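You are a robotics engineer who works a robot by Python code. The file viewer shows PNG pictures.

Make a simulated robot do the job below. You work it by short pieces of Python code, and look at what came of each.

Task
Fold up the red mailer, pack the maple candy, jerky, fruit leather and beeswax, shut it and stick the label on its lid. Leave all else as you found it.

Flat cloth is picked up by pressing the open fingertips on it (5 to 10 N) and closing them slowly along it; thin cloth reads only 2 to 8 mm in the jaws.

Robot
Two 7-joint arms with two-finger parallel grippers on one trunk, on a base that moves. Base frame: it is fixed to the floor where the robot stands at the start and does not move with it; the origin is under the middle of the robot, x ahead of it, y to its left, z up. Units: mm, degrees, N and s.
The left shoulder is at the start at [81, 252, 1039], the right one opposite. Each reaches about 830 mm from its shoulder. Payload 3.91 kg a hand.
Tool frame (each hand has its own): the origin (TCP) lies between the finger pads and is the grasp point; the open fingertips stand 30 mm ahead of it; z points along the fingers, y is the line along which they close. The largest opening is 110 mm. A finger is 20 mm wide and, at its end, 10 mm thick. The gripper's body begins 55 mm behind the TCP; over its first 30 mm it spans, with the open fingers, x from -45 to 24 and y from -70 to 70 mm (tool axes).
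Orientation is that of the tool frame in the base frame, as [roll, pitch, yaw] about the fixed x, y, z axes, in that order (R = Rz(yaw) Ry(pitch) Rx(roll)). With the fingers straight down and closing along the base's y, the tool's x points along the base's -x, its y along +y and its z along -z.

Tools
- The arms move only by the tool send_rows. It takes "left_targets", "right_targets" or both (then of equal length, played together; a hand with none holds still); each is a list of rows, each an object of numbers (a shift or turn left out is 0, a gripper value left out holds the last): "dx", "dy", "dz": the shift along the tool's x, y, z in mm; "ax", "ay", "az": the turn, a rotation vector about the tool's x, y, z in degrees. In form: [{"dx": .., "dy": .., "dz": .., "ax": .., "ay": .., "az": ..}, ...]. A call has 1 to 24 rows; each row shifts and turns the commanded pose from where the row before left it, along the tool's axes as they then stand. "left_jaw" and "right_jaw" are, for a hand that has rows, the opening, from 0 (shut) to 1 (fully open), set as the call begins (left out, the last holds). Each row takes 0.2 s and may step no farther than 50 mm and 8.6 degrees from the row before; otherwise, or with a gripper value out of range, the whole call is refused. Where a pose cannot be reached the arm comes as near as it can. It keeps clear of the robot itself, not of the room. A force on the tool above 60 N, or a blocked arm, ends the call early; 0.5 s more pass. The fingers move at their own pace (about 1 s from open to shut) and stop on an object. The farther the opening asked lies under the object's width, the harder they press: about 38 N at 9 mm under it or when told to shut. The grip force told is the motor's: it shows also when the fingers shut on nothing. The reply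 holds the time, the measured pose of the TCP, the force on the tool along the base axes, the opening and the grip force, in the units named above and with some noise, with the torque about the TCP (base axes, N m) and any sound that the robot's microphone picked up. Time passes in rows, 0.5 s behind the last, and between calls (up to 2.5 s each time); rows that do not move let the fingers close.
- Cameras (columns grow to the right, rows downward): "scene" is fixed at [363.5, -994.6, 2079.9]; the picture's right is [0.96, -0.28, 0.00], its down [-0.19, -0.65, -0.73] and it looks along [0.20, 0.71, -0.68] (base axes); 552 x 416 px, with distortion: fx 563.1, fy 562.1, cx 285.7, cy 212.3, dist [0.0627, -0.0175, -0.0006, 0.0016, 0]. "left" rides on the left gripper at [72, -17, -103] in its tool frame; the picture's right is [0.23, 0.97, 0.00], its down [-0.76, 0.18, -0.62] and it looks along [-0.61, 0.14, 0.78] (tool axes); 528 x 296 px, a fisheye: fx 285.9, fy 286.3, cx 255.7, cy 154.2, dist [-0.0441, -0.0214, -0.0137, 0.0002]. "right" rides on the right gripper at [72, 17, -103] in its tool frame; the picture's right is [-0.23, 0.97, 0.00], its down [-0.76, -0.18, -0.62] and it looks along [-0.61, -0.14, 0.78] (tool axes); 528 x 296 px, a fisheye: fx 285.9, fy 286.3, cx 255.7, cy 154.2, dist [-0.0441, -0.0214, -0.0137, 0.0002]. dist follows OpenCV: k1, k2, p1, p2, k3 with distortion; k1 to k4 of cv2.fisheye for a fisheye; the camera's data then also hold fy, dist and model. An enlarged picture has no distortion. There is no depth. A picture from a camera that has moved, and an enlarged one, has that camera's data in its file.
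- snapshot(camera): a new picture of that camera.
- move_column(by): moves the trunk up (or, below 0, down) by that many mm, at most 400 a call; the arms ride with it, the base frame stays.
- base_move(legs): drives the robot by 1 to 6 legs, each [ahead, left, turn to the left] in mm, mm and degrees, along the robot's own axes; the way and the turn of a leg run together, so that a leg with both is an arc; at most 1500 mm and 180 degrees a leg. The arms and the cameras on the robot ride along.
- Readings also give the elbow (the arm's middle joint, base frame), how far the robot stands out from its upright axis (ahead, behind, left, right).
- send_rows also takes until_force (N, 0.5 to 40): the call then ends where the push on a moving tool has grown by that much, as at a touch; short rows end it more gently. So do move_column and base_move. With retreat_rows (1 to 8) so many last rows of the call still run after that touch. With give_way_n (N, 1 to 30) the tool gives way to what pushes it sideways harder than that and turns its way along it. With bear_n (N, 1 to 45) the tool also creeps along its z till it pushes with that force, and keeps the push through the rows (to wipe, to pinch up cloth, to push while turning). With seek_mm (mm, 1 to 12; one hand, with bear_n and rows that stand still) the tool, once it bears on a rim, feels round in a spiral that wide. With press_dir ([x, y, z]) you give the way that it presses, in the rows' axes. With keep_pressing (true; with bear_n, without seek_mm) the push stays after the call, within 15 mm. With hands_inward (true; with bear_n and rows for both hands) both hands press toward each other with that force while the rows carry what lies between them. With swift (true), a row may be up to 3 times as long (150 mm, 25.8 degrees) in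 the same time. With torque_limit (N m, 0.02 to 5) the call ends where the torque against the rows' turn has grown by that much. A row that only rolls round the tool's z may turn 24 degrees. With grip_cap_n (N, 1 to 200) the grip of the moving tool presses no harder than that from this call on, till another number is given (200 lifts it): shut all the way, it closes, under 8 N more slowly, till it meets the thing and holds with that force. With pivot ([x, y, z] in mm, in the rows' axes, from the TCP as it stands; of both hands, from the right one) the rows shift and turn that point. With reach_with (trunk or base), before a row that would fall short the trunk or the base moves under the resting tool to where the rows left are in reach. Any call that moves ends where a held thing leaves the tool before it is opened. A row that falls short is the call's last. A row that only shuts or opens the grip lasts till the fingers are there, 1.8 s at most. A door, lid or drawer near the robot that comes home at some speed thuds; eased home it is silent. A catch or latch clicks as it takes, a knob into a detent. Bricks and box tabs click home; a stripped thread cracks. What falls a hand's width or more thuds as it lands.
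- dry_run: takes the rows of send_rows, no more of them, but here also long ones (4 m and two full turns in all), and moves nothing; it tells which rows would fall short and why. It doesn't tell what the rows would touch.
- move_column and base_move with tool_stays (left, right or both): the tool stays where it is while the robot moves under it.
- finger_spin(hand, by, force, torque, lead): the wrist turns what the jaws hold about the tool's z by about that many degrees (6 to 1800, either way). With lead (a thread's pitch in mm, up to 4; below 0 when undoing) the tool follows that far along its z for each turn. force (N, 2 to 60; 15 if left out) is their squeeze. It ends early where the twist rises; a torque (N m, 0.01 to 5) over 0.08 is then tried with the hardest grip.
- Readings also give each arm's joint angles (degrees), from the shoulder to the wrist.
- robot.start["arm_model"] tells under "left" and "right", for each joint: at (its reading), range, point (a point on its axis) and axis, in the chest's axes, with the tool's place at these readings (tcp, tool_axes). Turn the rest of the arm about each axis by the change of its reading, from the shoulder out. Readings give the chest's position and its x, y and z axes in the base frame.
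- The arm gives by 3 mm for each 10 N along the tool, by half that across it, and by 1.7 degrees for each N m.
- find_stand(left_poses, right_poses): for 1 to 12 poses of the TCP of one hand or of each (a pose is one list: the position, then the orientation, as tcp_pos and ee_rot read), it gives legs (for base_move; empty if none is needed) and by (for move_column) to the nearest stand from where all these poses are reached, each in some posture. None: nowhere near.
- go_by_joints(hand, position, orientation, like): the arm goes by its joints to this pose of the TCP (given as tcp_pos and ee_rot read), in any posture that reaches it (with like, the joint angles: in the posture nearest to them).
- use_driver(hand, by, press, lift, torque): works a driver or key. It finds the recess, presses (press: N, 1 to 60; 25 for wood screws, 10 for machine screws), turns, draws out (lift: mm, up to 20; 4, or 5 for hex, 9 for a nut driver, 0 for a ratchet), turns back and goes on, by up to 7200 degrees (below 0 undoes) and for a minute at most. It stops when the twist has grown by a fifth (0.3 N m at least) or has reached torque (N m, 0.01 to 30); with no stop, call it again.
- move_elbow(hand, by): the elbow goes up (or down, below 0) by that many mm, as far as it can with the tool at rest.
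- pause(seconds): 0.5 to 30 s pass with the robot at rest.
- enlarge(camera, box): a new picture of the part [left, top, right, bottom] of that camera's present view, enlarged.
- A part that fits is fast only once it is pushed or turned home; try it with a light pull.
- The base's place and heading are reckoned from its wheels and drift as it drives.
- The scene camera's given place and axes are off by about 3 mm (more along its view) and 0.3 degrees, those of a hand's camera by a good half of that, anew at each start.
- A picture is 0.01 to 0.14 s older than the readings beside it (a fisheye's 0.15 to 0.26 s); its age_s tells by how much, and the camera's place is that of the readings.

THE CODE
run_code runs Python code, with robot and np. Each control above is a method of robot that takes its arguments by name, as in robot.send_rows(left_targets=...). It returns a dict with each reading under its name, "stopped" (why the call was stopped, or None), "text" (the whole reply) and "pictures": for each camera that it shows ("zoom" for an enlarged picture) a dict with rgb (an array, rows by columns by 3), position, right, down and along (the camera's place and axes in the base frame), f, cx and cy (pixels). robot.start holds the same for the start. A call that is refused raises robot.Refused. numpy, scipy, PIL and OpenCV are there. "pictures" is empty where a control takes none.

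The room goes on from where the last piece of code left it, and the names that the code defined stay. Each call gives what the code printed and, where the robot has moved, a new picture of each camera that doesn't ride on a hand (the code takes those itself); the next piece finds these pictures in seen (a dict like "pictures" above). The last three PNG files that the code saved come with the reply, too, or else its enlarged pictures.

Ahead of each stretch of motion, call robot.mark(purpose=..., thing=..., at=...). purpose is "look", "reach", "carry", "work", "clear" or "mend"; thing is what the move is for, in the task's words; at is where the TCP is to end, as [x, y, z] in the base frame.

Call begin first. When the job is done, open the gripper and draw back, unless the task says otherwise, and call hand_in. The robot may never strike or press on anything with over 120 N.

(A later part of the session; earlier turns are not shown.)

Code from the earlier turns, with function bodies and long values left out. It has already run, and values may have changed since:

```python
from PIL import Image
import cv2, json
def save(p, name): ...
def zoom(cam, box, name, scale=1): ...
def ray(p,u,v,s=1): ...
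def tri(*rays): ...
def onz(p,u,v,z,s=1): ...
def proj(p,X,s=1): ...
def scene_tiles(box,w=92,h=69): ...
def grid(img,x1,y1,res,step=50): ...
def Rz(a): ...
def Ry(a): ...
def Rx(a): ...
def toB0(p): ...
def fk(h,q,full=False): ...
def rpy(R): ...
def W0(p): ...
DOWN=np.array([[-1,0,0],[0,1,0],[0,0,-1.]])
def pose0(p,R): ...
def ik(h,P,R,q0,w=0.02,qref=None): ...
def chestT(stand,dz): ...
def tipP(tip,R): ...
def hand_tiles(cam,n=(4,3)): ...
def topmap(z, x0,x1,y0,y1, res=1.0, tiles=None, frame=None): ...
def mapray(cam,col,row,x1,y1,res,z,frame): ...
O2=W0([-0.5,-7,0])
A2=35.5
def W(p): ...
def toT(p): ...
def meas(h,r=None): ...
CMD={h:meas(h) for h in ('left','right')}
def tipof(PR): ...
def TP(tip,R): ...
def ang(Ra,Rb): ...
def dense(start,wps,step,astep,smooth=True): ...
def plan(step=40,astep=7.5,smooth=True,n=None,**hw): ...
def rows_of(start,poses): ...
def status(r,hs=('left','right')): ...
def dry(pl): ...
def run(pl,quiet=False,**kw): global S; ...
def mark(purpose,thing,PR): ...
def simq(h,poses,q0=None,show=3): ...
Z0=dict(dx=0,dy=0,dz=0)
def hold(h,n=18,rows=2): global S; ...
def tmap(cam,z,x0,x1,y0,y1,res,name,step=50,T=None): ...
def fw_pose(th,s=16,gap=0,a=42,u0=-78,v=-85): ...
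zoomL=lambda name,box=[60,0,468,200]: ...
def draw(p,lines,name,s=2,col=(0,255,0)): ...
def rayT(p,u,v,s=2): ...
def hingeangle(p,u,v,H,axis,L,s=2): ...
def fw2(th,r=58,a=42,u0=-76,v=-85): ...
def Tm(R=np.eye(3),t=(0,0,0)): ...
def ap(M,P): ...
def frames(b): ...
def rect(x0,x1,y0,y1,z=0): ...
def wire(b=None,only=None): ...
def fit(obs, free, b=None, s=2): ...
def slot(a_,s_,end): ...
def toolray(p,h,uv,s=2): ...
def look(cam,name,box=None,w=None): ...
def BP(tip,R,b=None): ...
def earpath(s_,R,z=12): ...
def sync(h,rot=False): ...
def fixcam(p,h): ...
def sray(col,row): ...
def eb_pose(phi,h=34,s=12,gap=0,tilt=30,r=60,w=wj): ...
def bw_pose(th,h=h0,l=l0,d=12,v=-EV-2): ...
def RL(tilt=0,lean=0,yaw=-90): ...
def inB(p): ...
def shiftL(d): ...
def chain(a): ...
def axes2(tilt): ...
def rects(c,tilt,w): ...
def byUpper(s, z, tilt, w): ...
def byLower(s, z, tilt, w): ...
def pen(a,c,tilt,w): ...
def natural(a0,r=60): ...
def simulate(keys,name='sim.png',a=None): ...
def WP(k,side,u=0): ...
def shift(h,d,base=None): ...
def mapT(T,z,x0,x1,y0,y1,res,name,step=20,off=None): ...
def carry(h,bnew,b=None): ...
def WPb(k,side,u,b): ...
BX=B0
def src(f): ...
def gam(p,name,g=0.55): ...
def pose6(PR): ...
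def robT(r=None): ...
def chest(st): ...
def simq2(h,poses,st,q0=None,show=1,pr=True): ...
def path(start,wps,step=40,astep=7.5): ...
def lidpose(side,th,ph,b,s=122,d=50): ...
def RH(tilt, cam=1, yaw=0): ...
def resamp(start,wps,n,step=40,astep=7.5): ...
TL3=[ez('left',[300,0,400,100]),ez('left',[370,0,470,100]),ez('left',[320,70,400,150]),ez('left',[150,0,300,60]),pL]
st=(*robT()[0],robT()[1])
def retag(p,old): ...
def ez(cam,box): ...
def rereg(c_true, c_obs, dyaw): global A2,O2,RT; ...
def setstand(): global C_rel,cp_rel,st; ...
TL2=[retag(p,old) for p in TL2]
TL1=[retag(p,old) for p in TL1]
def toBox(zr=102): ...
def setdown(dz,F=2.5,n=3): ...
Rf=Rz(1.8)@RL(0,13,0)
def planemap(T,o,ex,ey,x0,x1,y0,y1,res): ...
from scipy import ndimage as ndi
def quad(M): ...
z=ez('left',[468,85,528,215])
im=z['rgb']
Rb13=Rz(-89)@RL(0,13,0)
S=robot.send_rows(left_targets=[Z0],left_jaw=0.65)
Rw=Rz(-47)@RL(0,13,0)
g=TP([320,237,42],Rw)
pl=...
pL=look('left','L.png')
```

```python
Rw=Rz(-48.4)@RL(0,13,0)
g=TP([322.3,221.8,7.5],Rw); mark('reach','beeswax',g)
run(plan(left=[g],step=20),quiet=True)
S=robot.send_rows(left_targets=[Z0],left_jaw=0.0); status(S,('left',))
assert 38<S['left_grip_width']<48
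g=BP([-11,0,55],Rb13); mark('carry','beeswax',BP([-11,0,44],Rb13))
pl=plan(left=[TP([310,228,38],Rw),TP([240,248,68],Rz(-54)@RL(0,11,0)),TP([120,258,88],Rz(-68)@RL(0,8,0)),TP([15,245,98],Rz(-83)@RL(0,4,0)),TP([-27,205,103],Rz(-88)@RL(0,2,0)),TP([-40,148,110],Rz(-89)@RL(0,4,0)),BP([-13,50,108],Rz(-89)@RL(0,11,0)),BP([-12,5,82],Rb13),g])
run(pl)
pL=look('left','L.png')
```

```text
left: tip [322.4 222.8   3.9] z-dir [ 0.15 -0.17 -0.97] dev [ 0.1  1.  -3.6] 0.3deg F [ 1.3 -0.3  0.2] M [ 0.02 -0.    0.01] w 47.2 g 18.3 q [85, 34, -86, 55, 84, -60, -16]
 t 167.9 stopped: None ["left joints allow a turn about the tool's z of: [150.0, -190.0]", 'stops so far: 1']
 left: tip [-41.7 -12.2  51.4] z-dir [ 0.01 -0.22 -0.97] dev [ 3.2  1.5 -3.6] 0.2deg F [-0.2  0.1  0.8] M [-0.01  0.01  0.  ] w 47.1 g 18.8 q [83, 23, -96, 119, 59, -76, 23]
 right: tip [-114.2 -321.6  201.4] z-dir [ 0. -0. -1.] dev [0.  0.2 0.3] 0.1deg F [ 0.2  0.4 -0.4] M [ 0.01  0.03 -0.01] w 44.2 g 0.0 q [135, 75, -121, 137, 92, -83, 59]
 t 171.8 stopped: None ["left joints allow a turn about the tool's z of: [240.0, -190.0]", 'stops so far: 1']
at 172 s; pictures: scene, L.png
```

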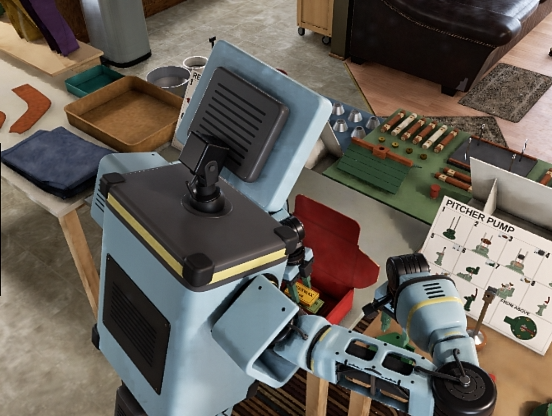

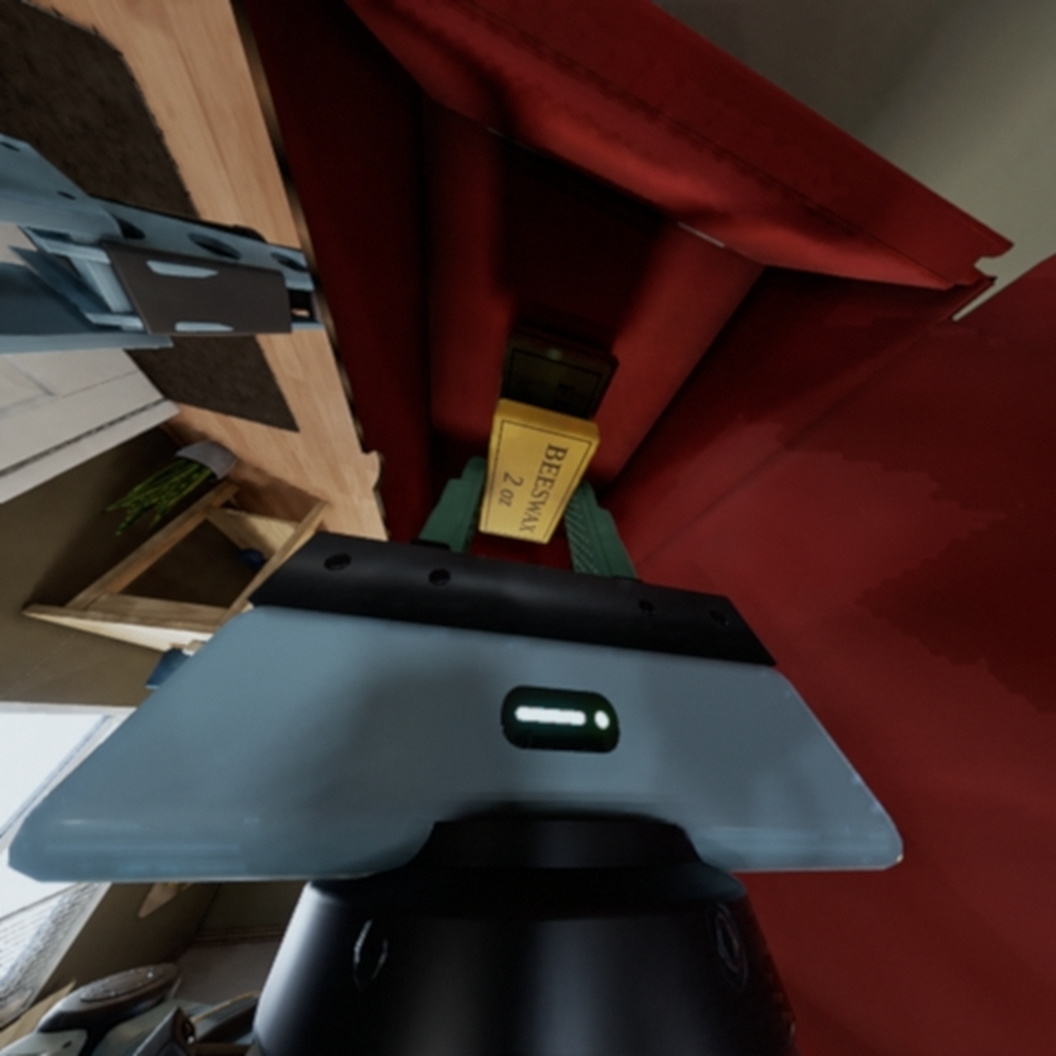

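```python
setdown(13)
g=BP([-18,20,125],Rz(-89)@RL(0,4,0)); mark('clear','beeswax',g)
S=robot.send_rows(left_targets=[Z0],left_jaw=0.6)
run(plan(left=[BP([-12,8,85],Rz(-89)@RL(0,10,0)),g]))
pL=look('left','L.png',w=wire())
```

```text
left: tip [-44.  -10.2  44.1] z-dir [ 0.01 -0.22 -0.97] dev [1.  3.5 2.1] 0.2deg F [-0.4  0.4  0.5] M [-0.06  0.03 -0.07] w 47.1 g 17.7 q [82, 23, -96, 119, 58, -76, 22]
 right: tip [-114.4 -321.8  201.1] z-dir [-0. -0. -1.] dev [-0.1 -0.   0. ] 0.1deg F [ 0.5 -0.2  0.6] M [0.01 0.01 0.  ] w 44.2 g 0.1 q [135, 75, -121, 137, 92, -83, 59]
 t 173.0 stopped: stopped in row 3 (left hand): the force on the tool changed by as much as was asked; the commanded pose now lies on the row's line, as far along as the tool got ["left joints allow a turn about the tool's z of: [240.0, -200.0]", 'stops so far: 1', "stopped in row 3 (left hand): the force on the tool changed by as much as was asked; the commanded pose now lies on the row's line, as far along as the tool got"]
 left: tip [-53.5   6.8 125.5] z-dir [ 0.   -0.07 -1.  ] dev [-1.1  0.6  0.5] 0.0deg F [-0.3 -0.8 -0.9] M [ 0.    0.   -0.01] w 66.1 g 0.0 q [91, 19, -90, 123, 73, -90, 27]
 right: tip [-114.4 -321.8  200.9] z-dir [-0. -0. -1.] dev [-0.1 -0.  -0.2] 0.0deg F [-0.9  0.1  0.3] M [-0.    0.01  0.01] w 44.2 g 0.1 q [135, 75, -121, 137, 92, -83, 59]
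 t 174.6 stopped: None ["left joints allow a turn about the tool's z of: [200.0, -150.0]", 'stops so far: 1']
at 175 s; pictures: scene, L.png
```

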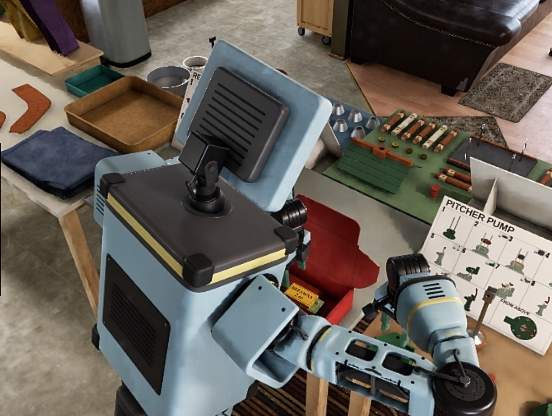

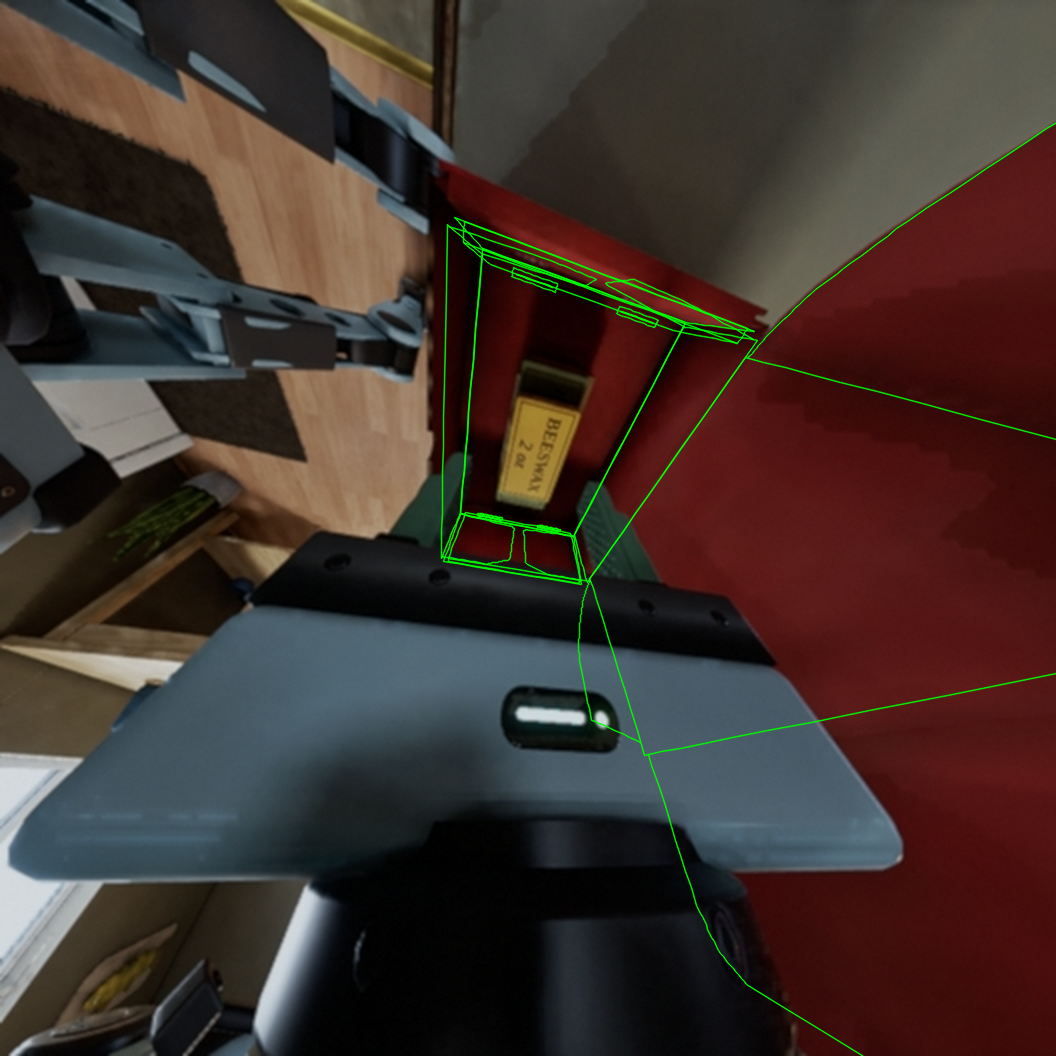

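```python
def zB(p,px,z,s=2):
    o,d=rayT(p,*px,s); return inB(o+d*(z-o[2])/d[2])
print(inB(rayT(pL,500,500)[0]))
for px in ((440,162),(755,308),(455,218),(754,331)): print(px,zB(pL,px,82))
TL4=[ez('left',[150,0,440,200]),ez('left',[170,0,310,90]),ez('left',[300,0,440,110])]; TL4.sort(key=lambda p:p['f'])
m=topmap(O2[2]+82,-140,80,20,150,0.2,TL4,(O2,A2)); m=(255*(m/255.)**0.6).astype(np.uint8); Image.fromarray(grid(m,80,150,0.2,20)).save('m.png')
pS=look('scene','S.png',box=[265,185,390,345],w=wire())
```

```text
[-37.5  99.5 248. ]
(440, 162) [-83.2 129.9  82. ]
(755, 308) [ 69.8 124.8  82. ]
(455, 218) [-76.8 117.3  82. ]
(754, 331) [ 76.8 117.4  82. ]
at 175 s; pictures: m.png, S.png
```

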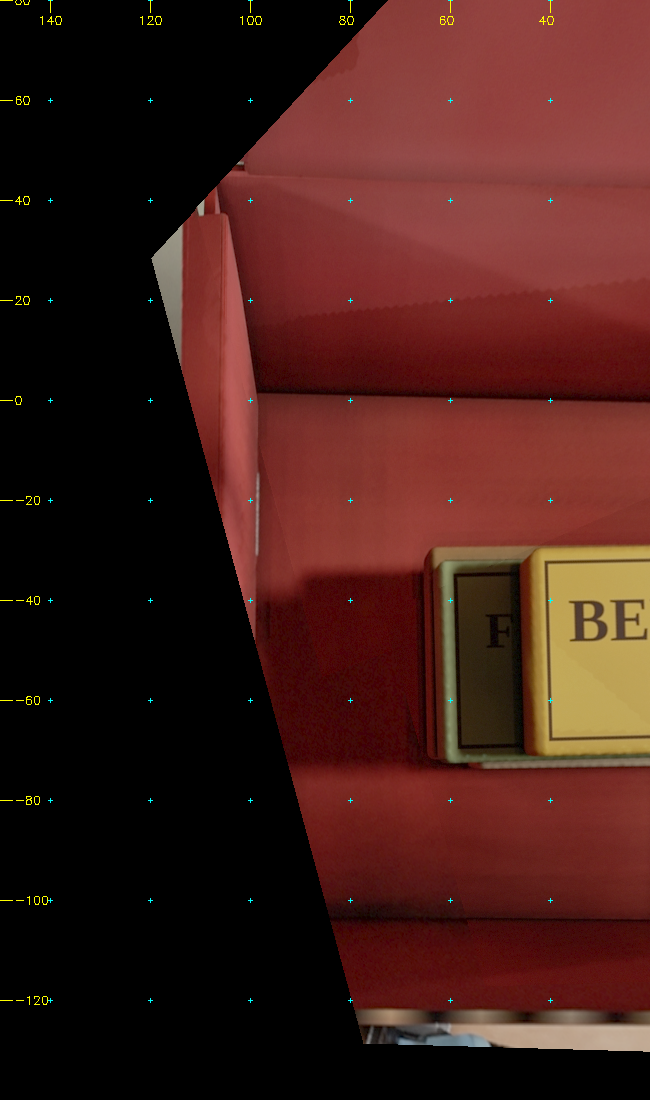

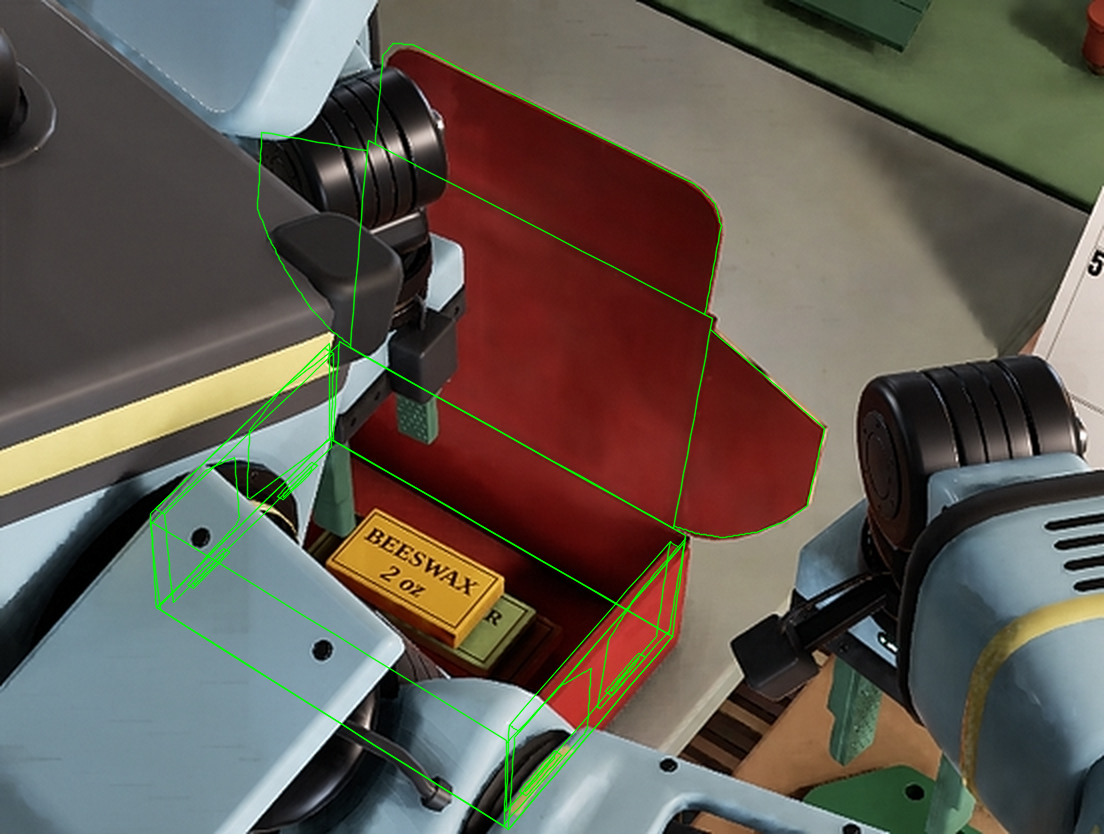

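```python
setstand(); tgt=np.array([-535,-13,0.]); dh=1.0-st[2]
d=Rz(-st[2]-dh/2)@(tgt-[st[0],st[1],0]); print(st,d,dh)
mark('reach','red mailer: lid flaps',TP([-225,0,125],DOWN))
S=robot.base_move(legs=[[float(d[0]),float(d[1]),float(dh)]])
for h in ('left','right'): sync(h,True)
status(S); setstand(); print(st)
pL=look('left','L.png',w=wire()); pR=look('right','R.png',w=wire()); pS=look('scene','S.png',box=[215,180,395,345],w=wire())
```

```text
(np.float64(-357.4), np.float64(58.7), -12.2) [-169.75569232  -88.68852758    0.        ] 13.2
 left: tip [-227.6    4.5  124.8] z-dir [ 0.02 -0.07 -1.  ] dev [0. 0. 0.] 0.0deg F [-1.3  1.1 -0.5] M [ 0.02 -0.07 -0.03] w 66.1 g 0.0 q [91, 20, -90, 123, 73, -90, 27]
 right: tip [-212.7 -329.7  200.5] z-dir [ 0. -0. -1.] dev [0. 0. 0.] 0.0deg F [-0.6 -0.2  0.6] M [-0.   -0.04  0.04] w 44.2 g 0.0 q [135, 75, -121, 137, 92, -83, 59]
 t 176.5 stopped: None ['stops so far: 1']
(np.float64(-534.4), np.float64(-11.5), 0.9)
at 176 s; pictures: scene, L.png, R.png, S.png
```

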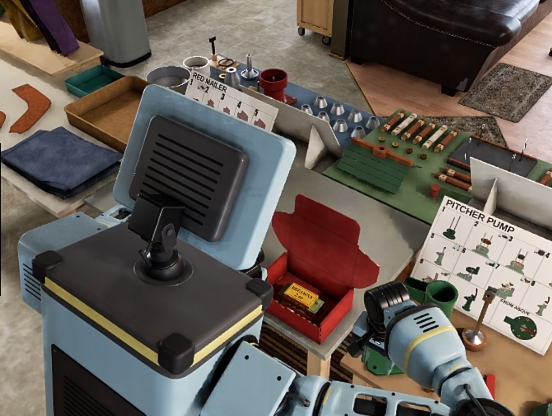

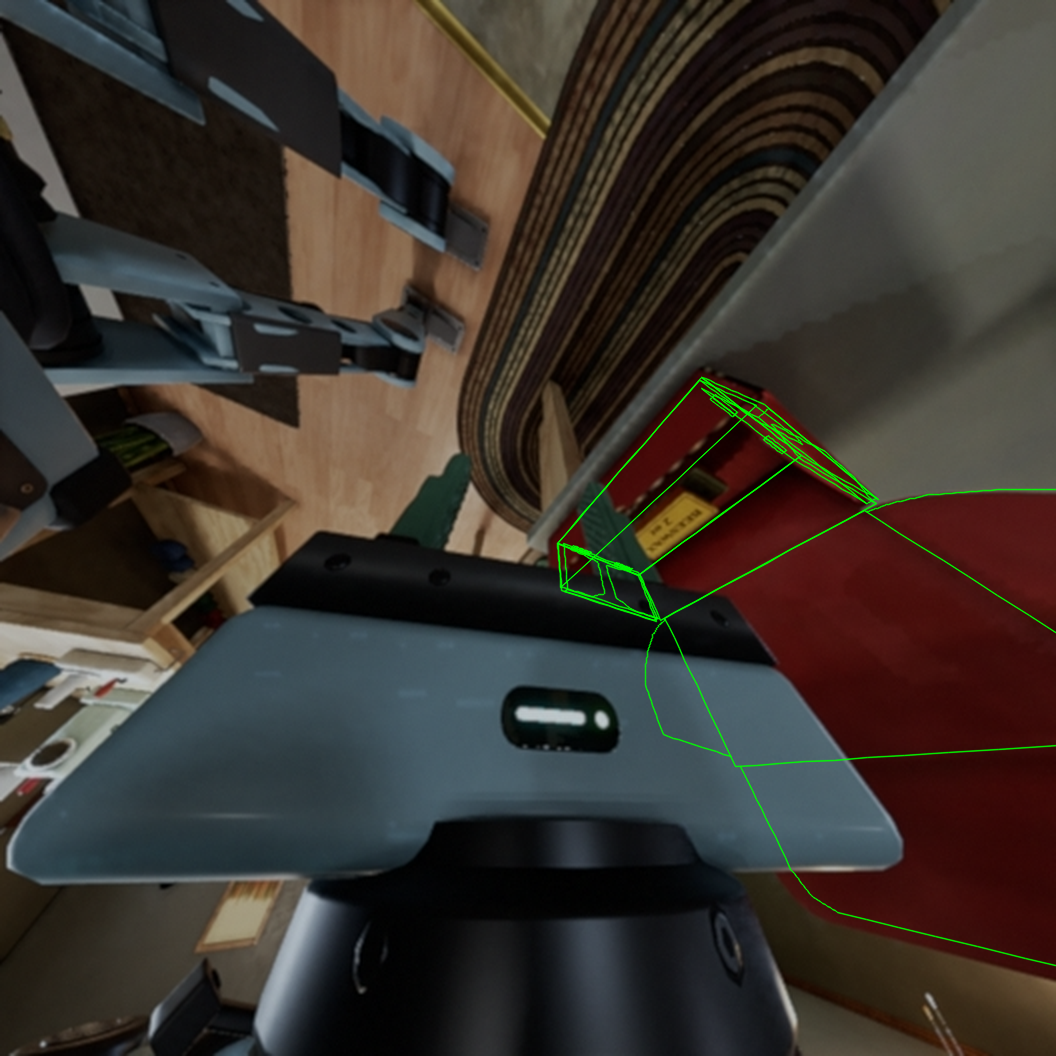

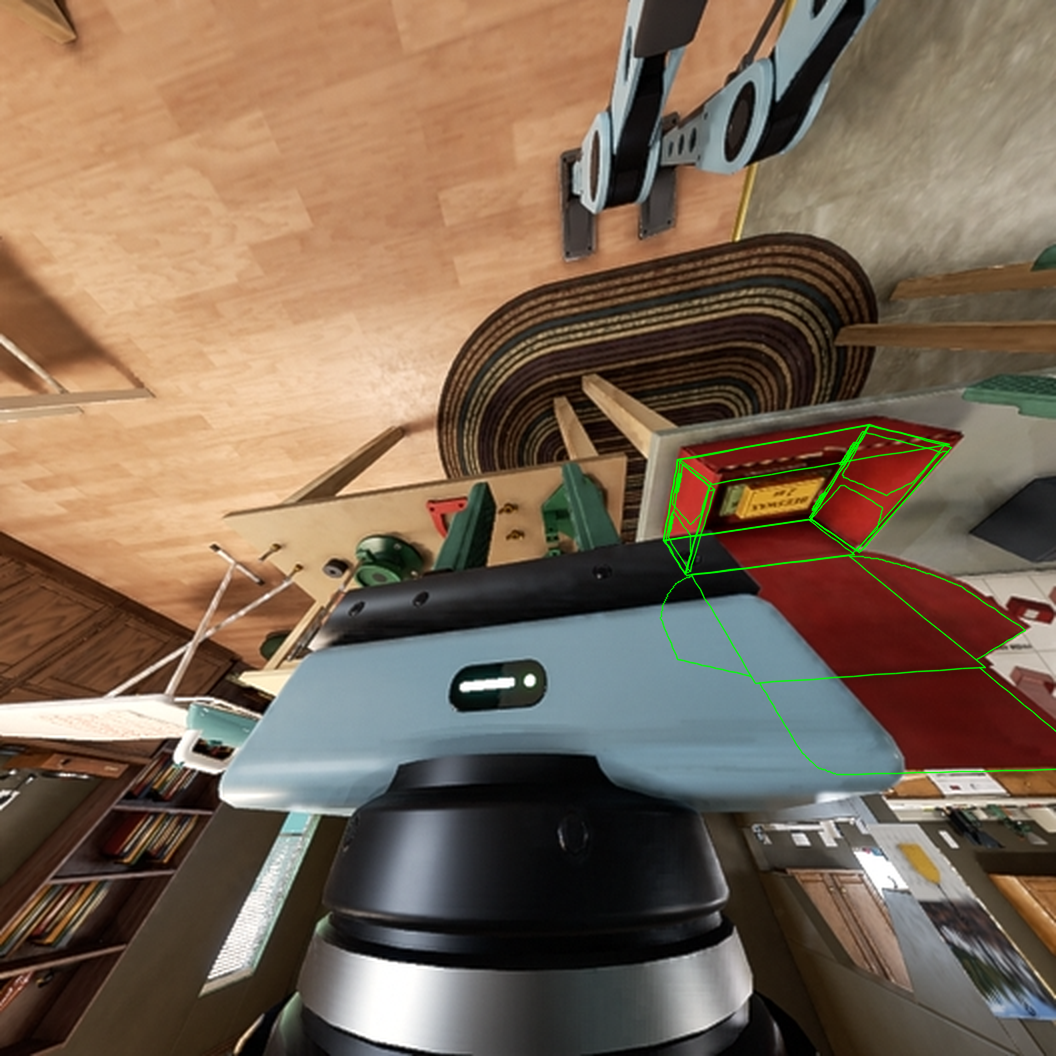

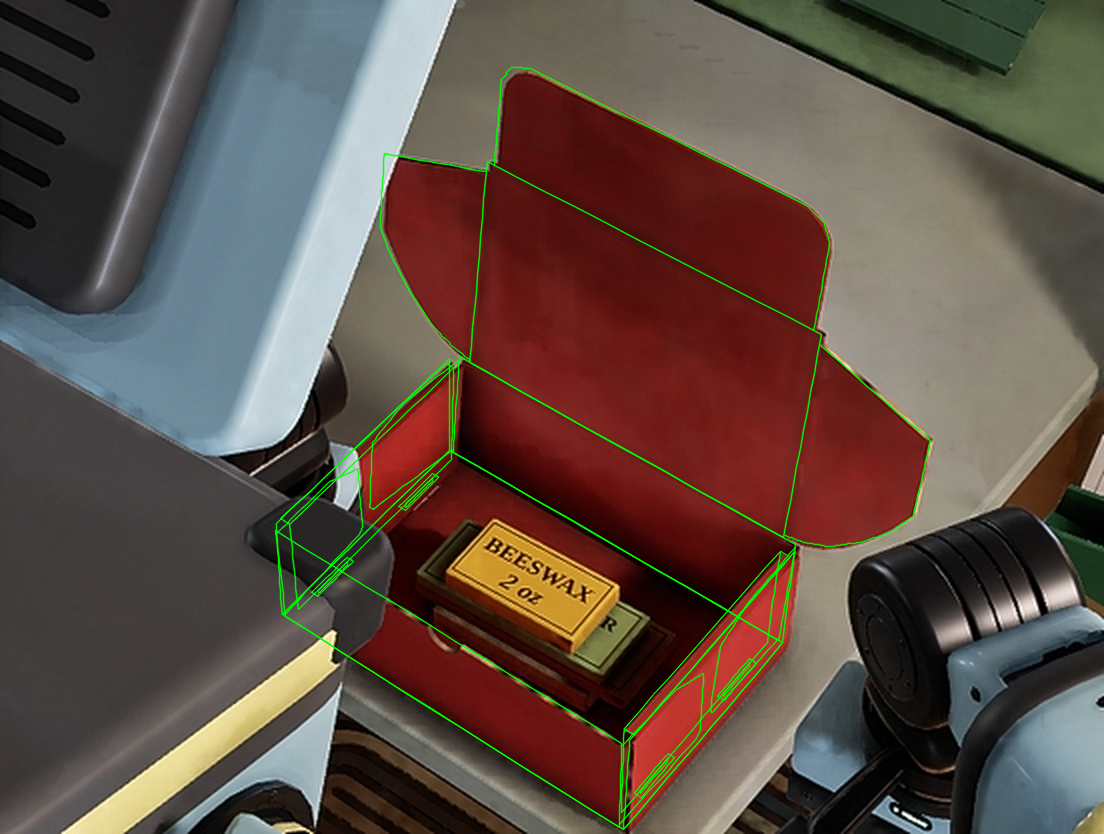

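```python
hl=lidpose(1,-5.7,0,BX,s=152,d=54); hr=lidpose(-1,-5.7,0,BX,s=152,d=54)
print(tipof(hl),tipof(hr))
pl=plan(left=[TP([-110,80,190],Rz(-83)@DOWN),TP([-10,132,232],hl[1]),hl],right=[TP([-40,-225,228],Rz(58)@DOWN),hr])
dry(pl); mark('reach','red mailer: lid side flaps',hl)
run(pl,left_jaw=0.3,right_jaw=0.3)
pL=look('left','L.png',w=wire()); pR=look('right','R.png',w=wire())
```

```text
[ 61.70995532 149.39517877 230.28683269] [  67.33661115 -172.95571815  230.28683269]
dry 12 every row is in reach
 left: tip [ 64.9 148.  227.1] z-dir [-0.1 -0.  -1. ] dev [ 3.  -1.3 -3.1] 0.3deg F [0.1 0.3 0.5] M [ 0.03 -0.01  0.  ] w 33.1 g 0.1 q [106, 16, -82, 54, 88, -100, -52]
 right: tip [  69.8 -171.9  231.6] z-dir [-0.1   0.   -0.99] dev [2.6 1.  1.3] 0.4deg F [ 0.2 -0.1 -1.1] M [-0.01  0.01  0.01] w 33.1 g 0.0 q [116, 17, -105, 55, 108, -90, -55]
 t 180.1 stopped: None ["left joints allow a turn about the tool's z of: [120.0, -220.0]", "right joints allow a turn about the tool's z of: [230.0, -110.0]", 'stops so far: 1']
at 180 s; pictures: scene, L.png, R.png
```

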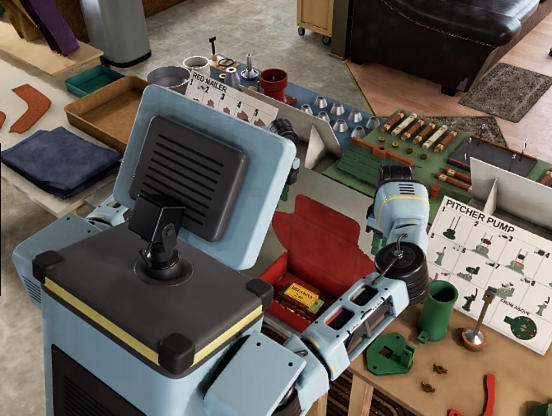

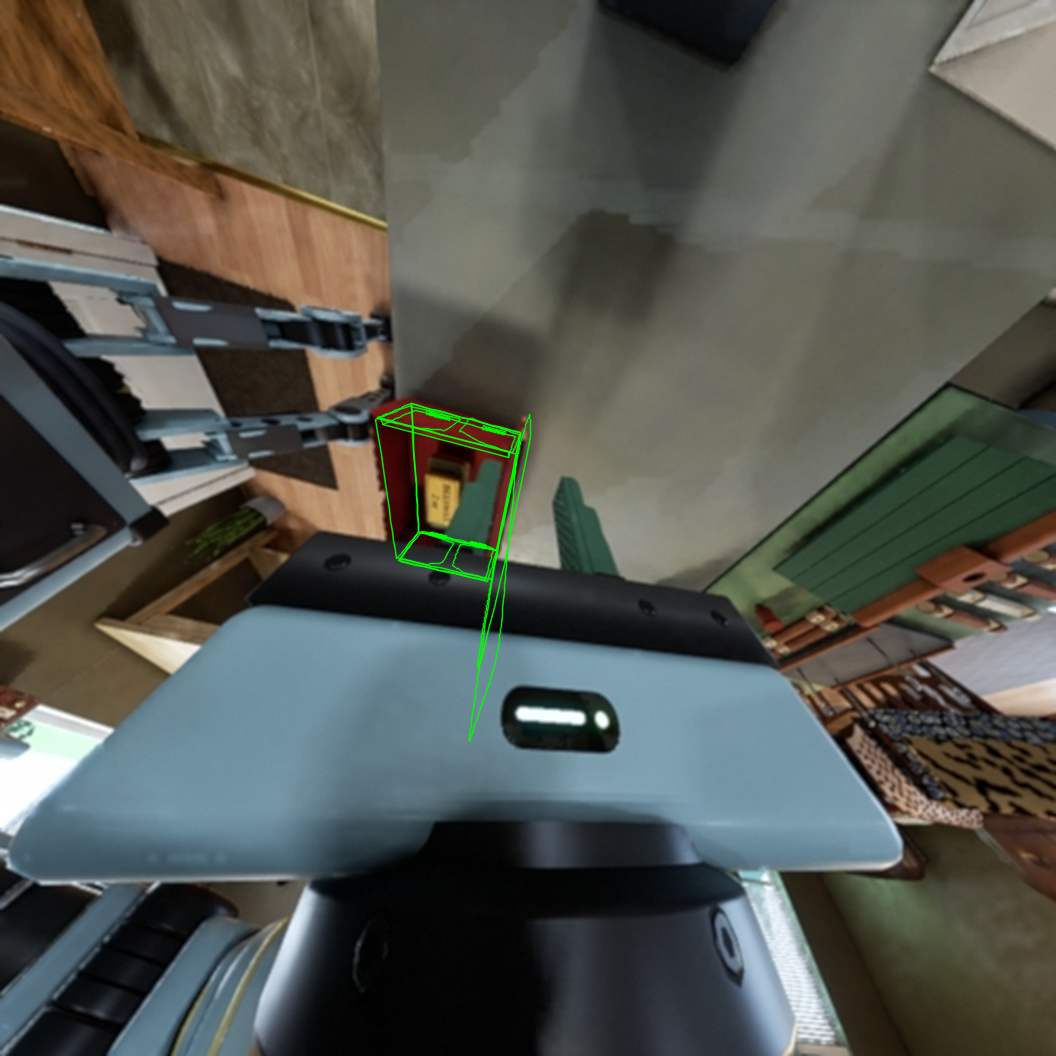

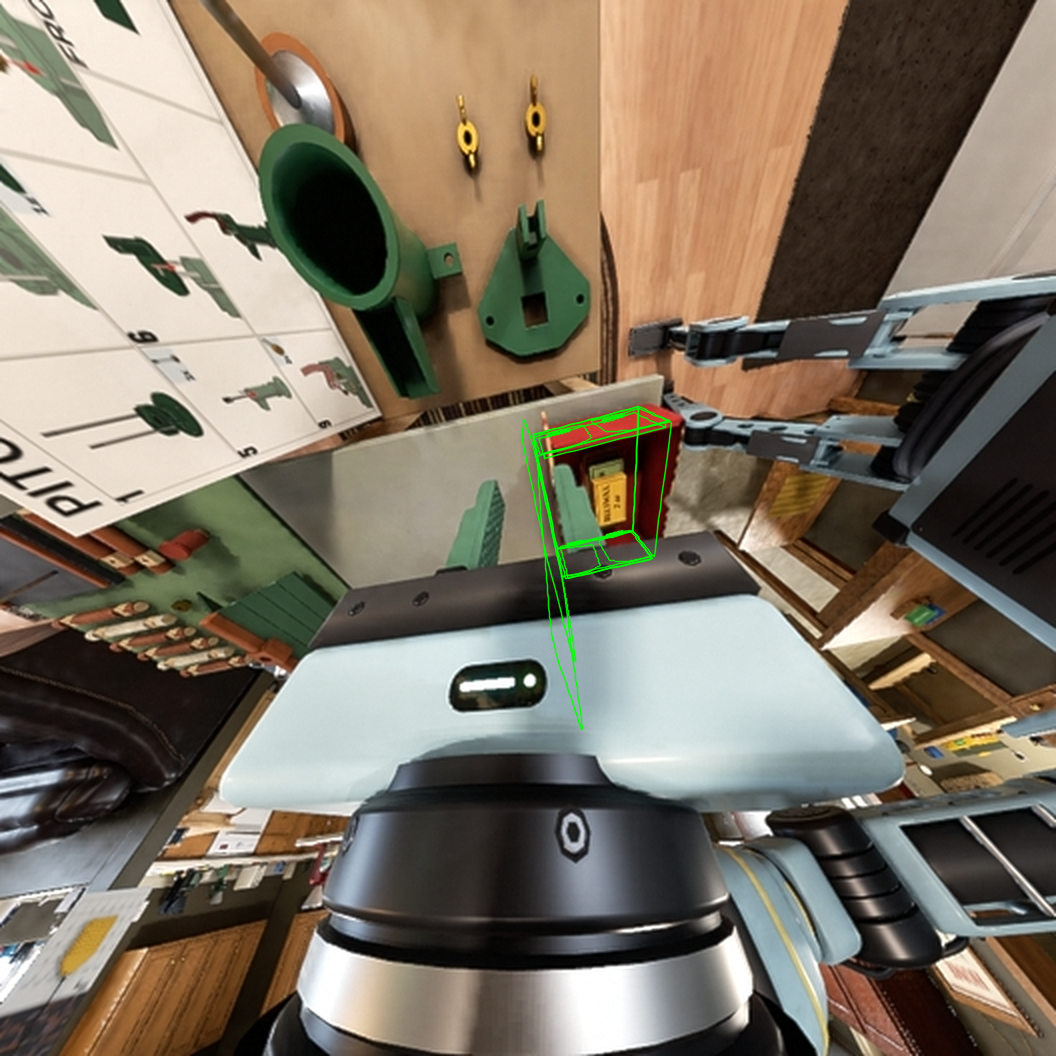

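```python
zL=ez('left',[140,55,300,185]); zR=ez('right',[235,55,395,185])
def gdraw(p,w,name,g=0.7):
    q=dict(p); q['rgb']=(255*(p['rgb']/255.)**g).astype(np.uint8); draw(q,w,name)
gdraw(zL,[],'L.png'); gdraw(zR,[],'R.png')
```

```text
at 180 s; pictures: L.png, R.png
```

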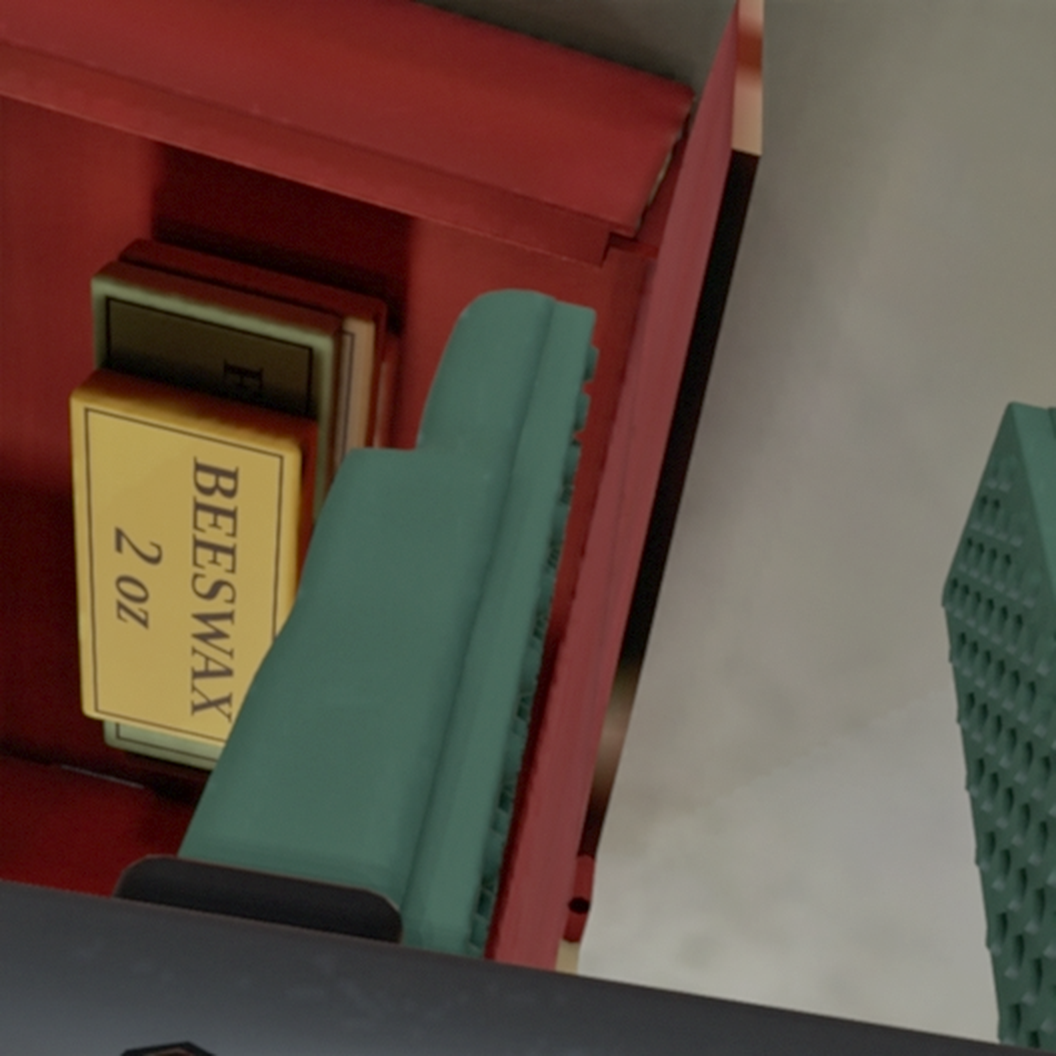

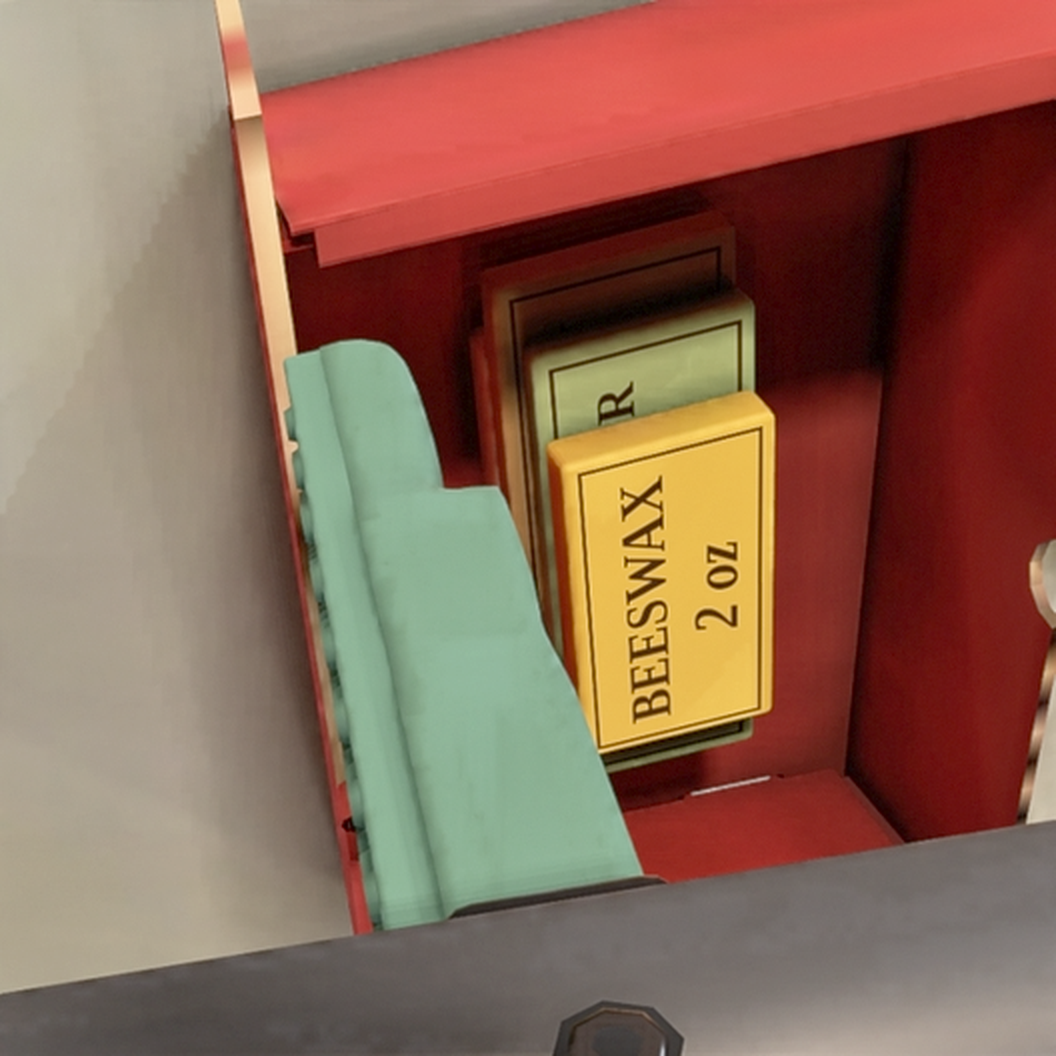

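```python
obs=[(zL,'dL',[117,70,0],(746,152)),(zL,'dL',[141,0,0],(590,855)),(zR,'dR',[117,-70,0],(247,118)),(zR,'lid',[148,-107.2,0],(350,825)),
     (zR,'base',[[-76.2,-100,1.5],[-76.2,100,1.5]],(845,772)),(zR,'base',[[-76.2,-100,1.5],[-76.2,100,1.5]],(878,400)),
     (zL,'base',[[-70,119,-1],[70,119,-1]],(600,62)),(zR,'base',[[-70,-119,-1],[70,-119,-1]],(450,52))]
b1=fit(obs,['u','v','yaw']); b2=fit(obs,['u','v','yaw','lid','z']); b3=fit(obs,['u','v','yaw','lid','dL','dR'])
gdraw(zL,wire(b3),'L.png'); gdraw(zR,wire(b3),'R.png')
for b_ in (b1,b2,b3):
    F=frames(b_); print(ap(F['dL'],[100,54,0]).round(1),ap(F['dR'],[100,-54,0]).round(1),ap(F['lid'],[[0,107.2,0],[0,-107.2,0]]).round(1).tolist())
```

```text
{'u': -45.1, 'v': -12.3, 'yaw': -1.3} rms 0.9
{'u': -45.7, 'v': -12.2, 'yaw': -1.3, 'lid': -2.1, 'z': 1.7} rms 0.54
{'u': -46.4, 'v': -12.2, 'yaw': -1.3, 'lid': -2.3, 'dL': -0.1, 'dR': -0.0} rms 0.74
[[ 51.8 146.9 178.5]] [[  44.8 -175.5  178.5]] [[40.7, 93.1, 79.0], [36.0, -121.3, 79.0]]
[[ 52.3 146.8 180.2]] [[  45.1 -175.5  180.2]] [[40.2, 93.1, 80.8], [35.3, -121.2, 80.8]]
[[ 52.2 146.8 178.4]] [[  44.7 -175.5  178.4]] [[39.4, 93.1, 79.0], [34.5, -121.2, 79.0]]
at 180 s; pictures: L.png, R.png
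```

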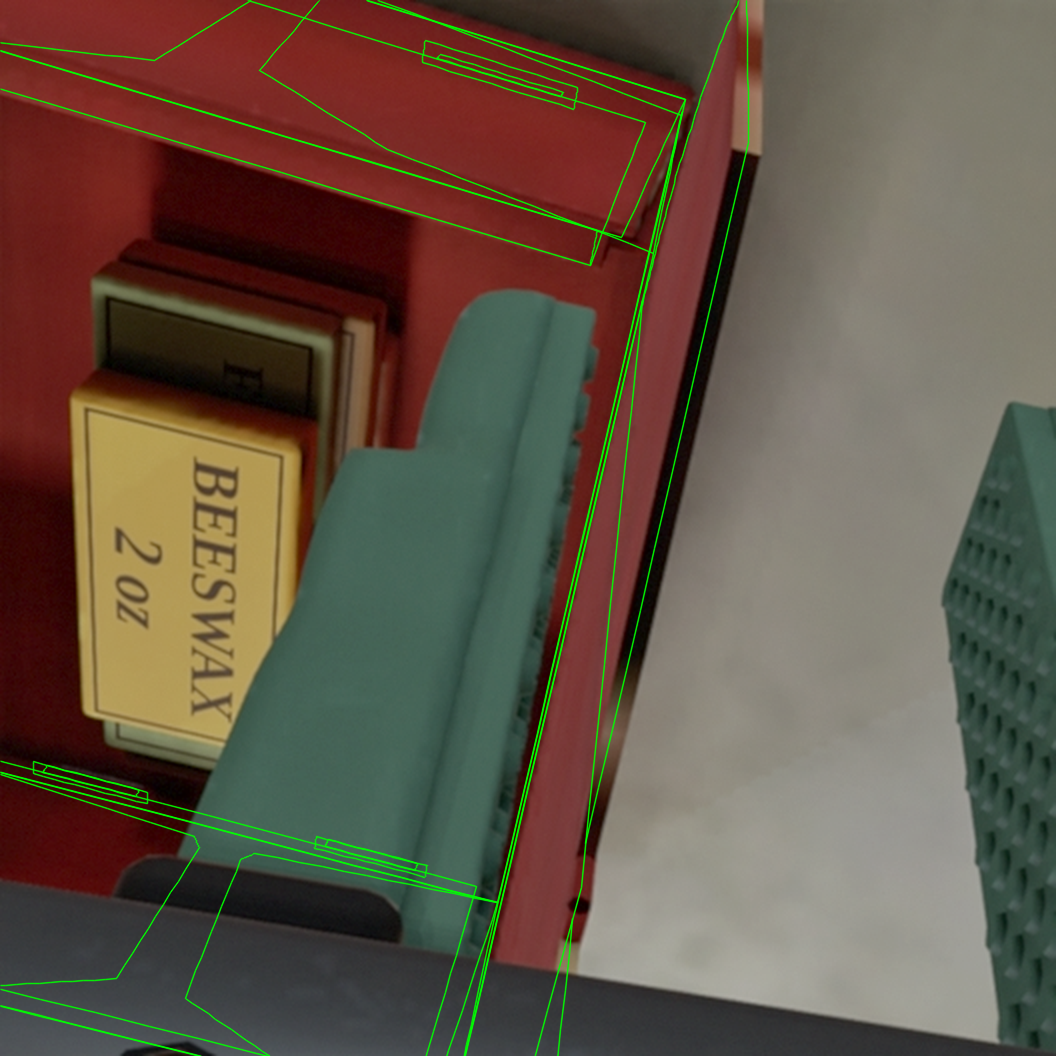

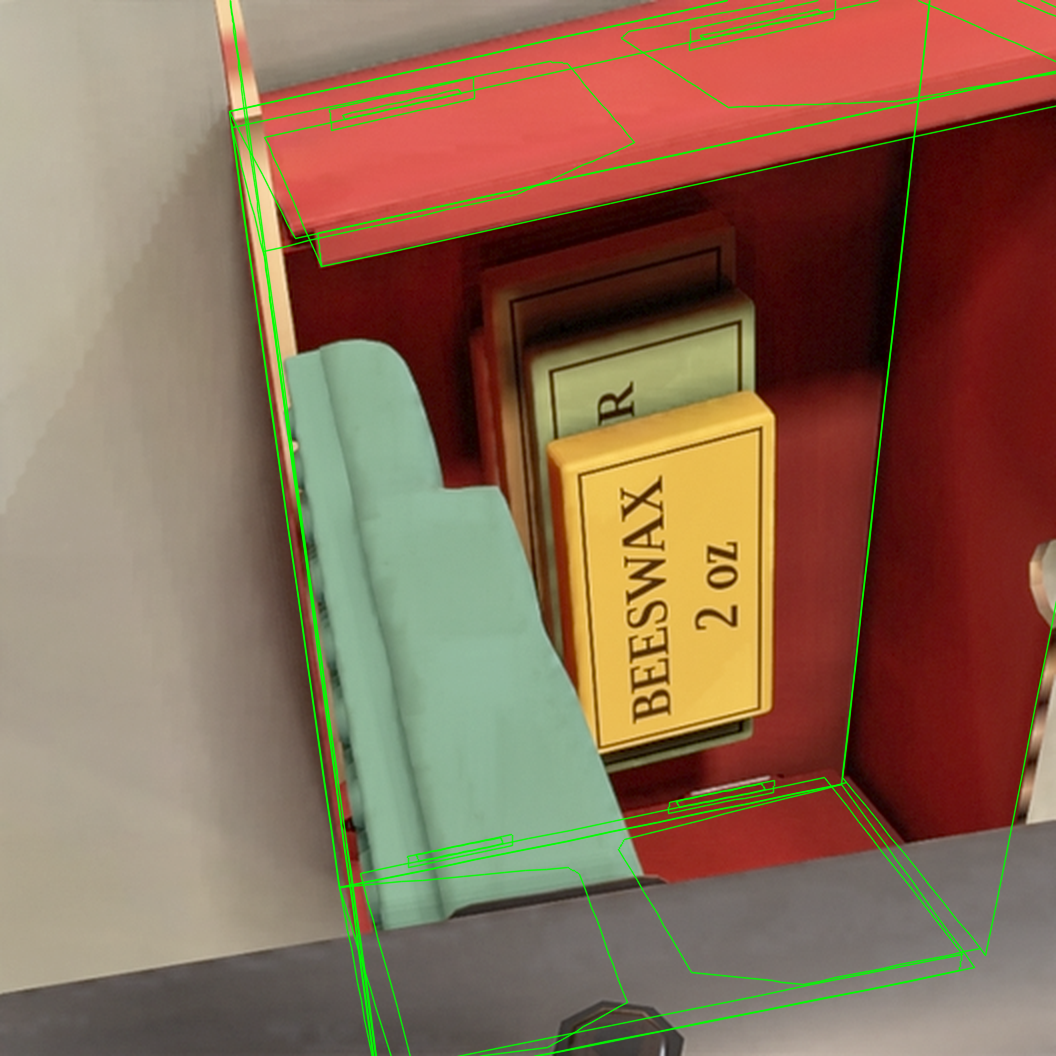

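```python
old=rereg((-34,-13.5),(-45.6,-12.2),-2.3); setstand(); print(st)
TL2=[retag(p,old) for p in TL2]; TL1=[retag(p,old) for p in TL1]; TL3=[retag(p,old) for p in TL3]
BX.update(lid=-2.1); TH0=BX['lid']-(90-BX['bw'])
OFF={'left':np.array([-1.5,0.5,2.0]),'right':np.array([-1.5,-0.5,-1.0])}
def off(h,PR): return (PR[0]+OFF[h],PR[1])
SD={'left':1,'right':-1}
wp={h:[off(h,lidpose(SD[h],TH0,0,BX,s=s_,d=54)) for s_ in (141,120,101)] for h in SD}
mark('reach','red mailer: lid side flaps',wp['left'][-1])
run(plan(step=18,**wp))
for h in SD: print(h,(tipof(meas(h))-tipof(lidpose(SD[h],TH0,0,BX,s=101,d=54))).round(1))
zL=ez('left',[170,55,330,185]); zR=ez('right',[205,55,365,185]); gdraw(zL,wire(only=['dL','lid']),'L.png'); gdraw(zR,wire(only=['dR','lid']),'R.png')
```

```text
(np.float64(-522.8), np.float64(-32.6), 3.2)
 left: tip [ 57.6 148.3 180.7] z-dir [-0.11 -0.   -0.99] dev [ 1.2 -1.5 -0.7] 0.3deg F [ 0.5  0.2 -0.2] M [0.03 0.02 0.  ] w 33.1 g 0.1 q [101, 18, -83, 58, 86, -97, -52]
 right: tip [  62.8 -171.7  179. ] z-dir [-0.11 -0.   -0.99] dev [0.9 1.8 0.6] 0.2deg F [-0.5  0.6  0.7] M [0.01 0.   0.  ] w 33.1 g 0.1 q [113, 22, -108, 65, 106, -84, -47]
 t 182.0 stopped: None ["left joints allow a turn about the tool's z of: [120.0, -220.0]", "right joints allow a turn about the tool's z of: [230.0, -120.0]", 'stops so far: 1']
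left [-0.2 -1.   1.2]
right [-0.6  1.3 -0.4]
at 182 s; pictures: scene, L.png, R.png
```

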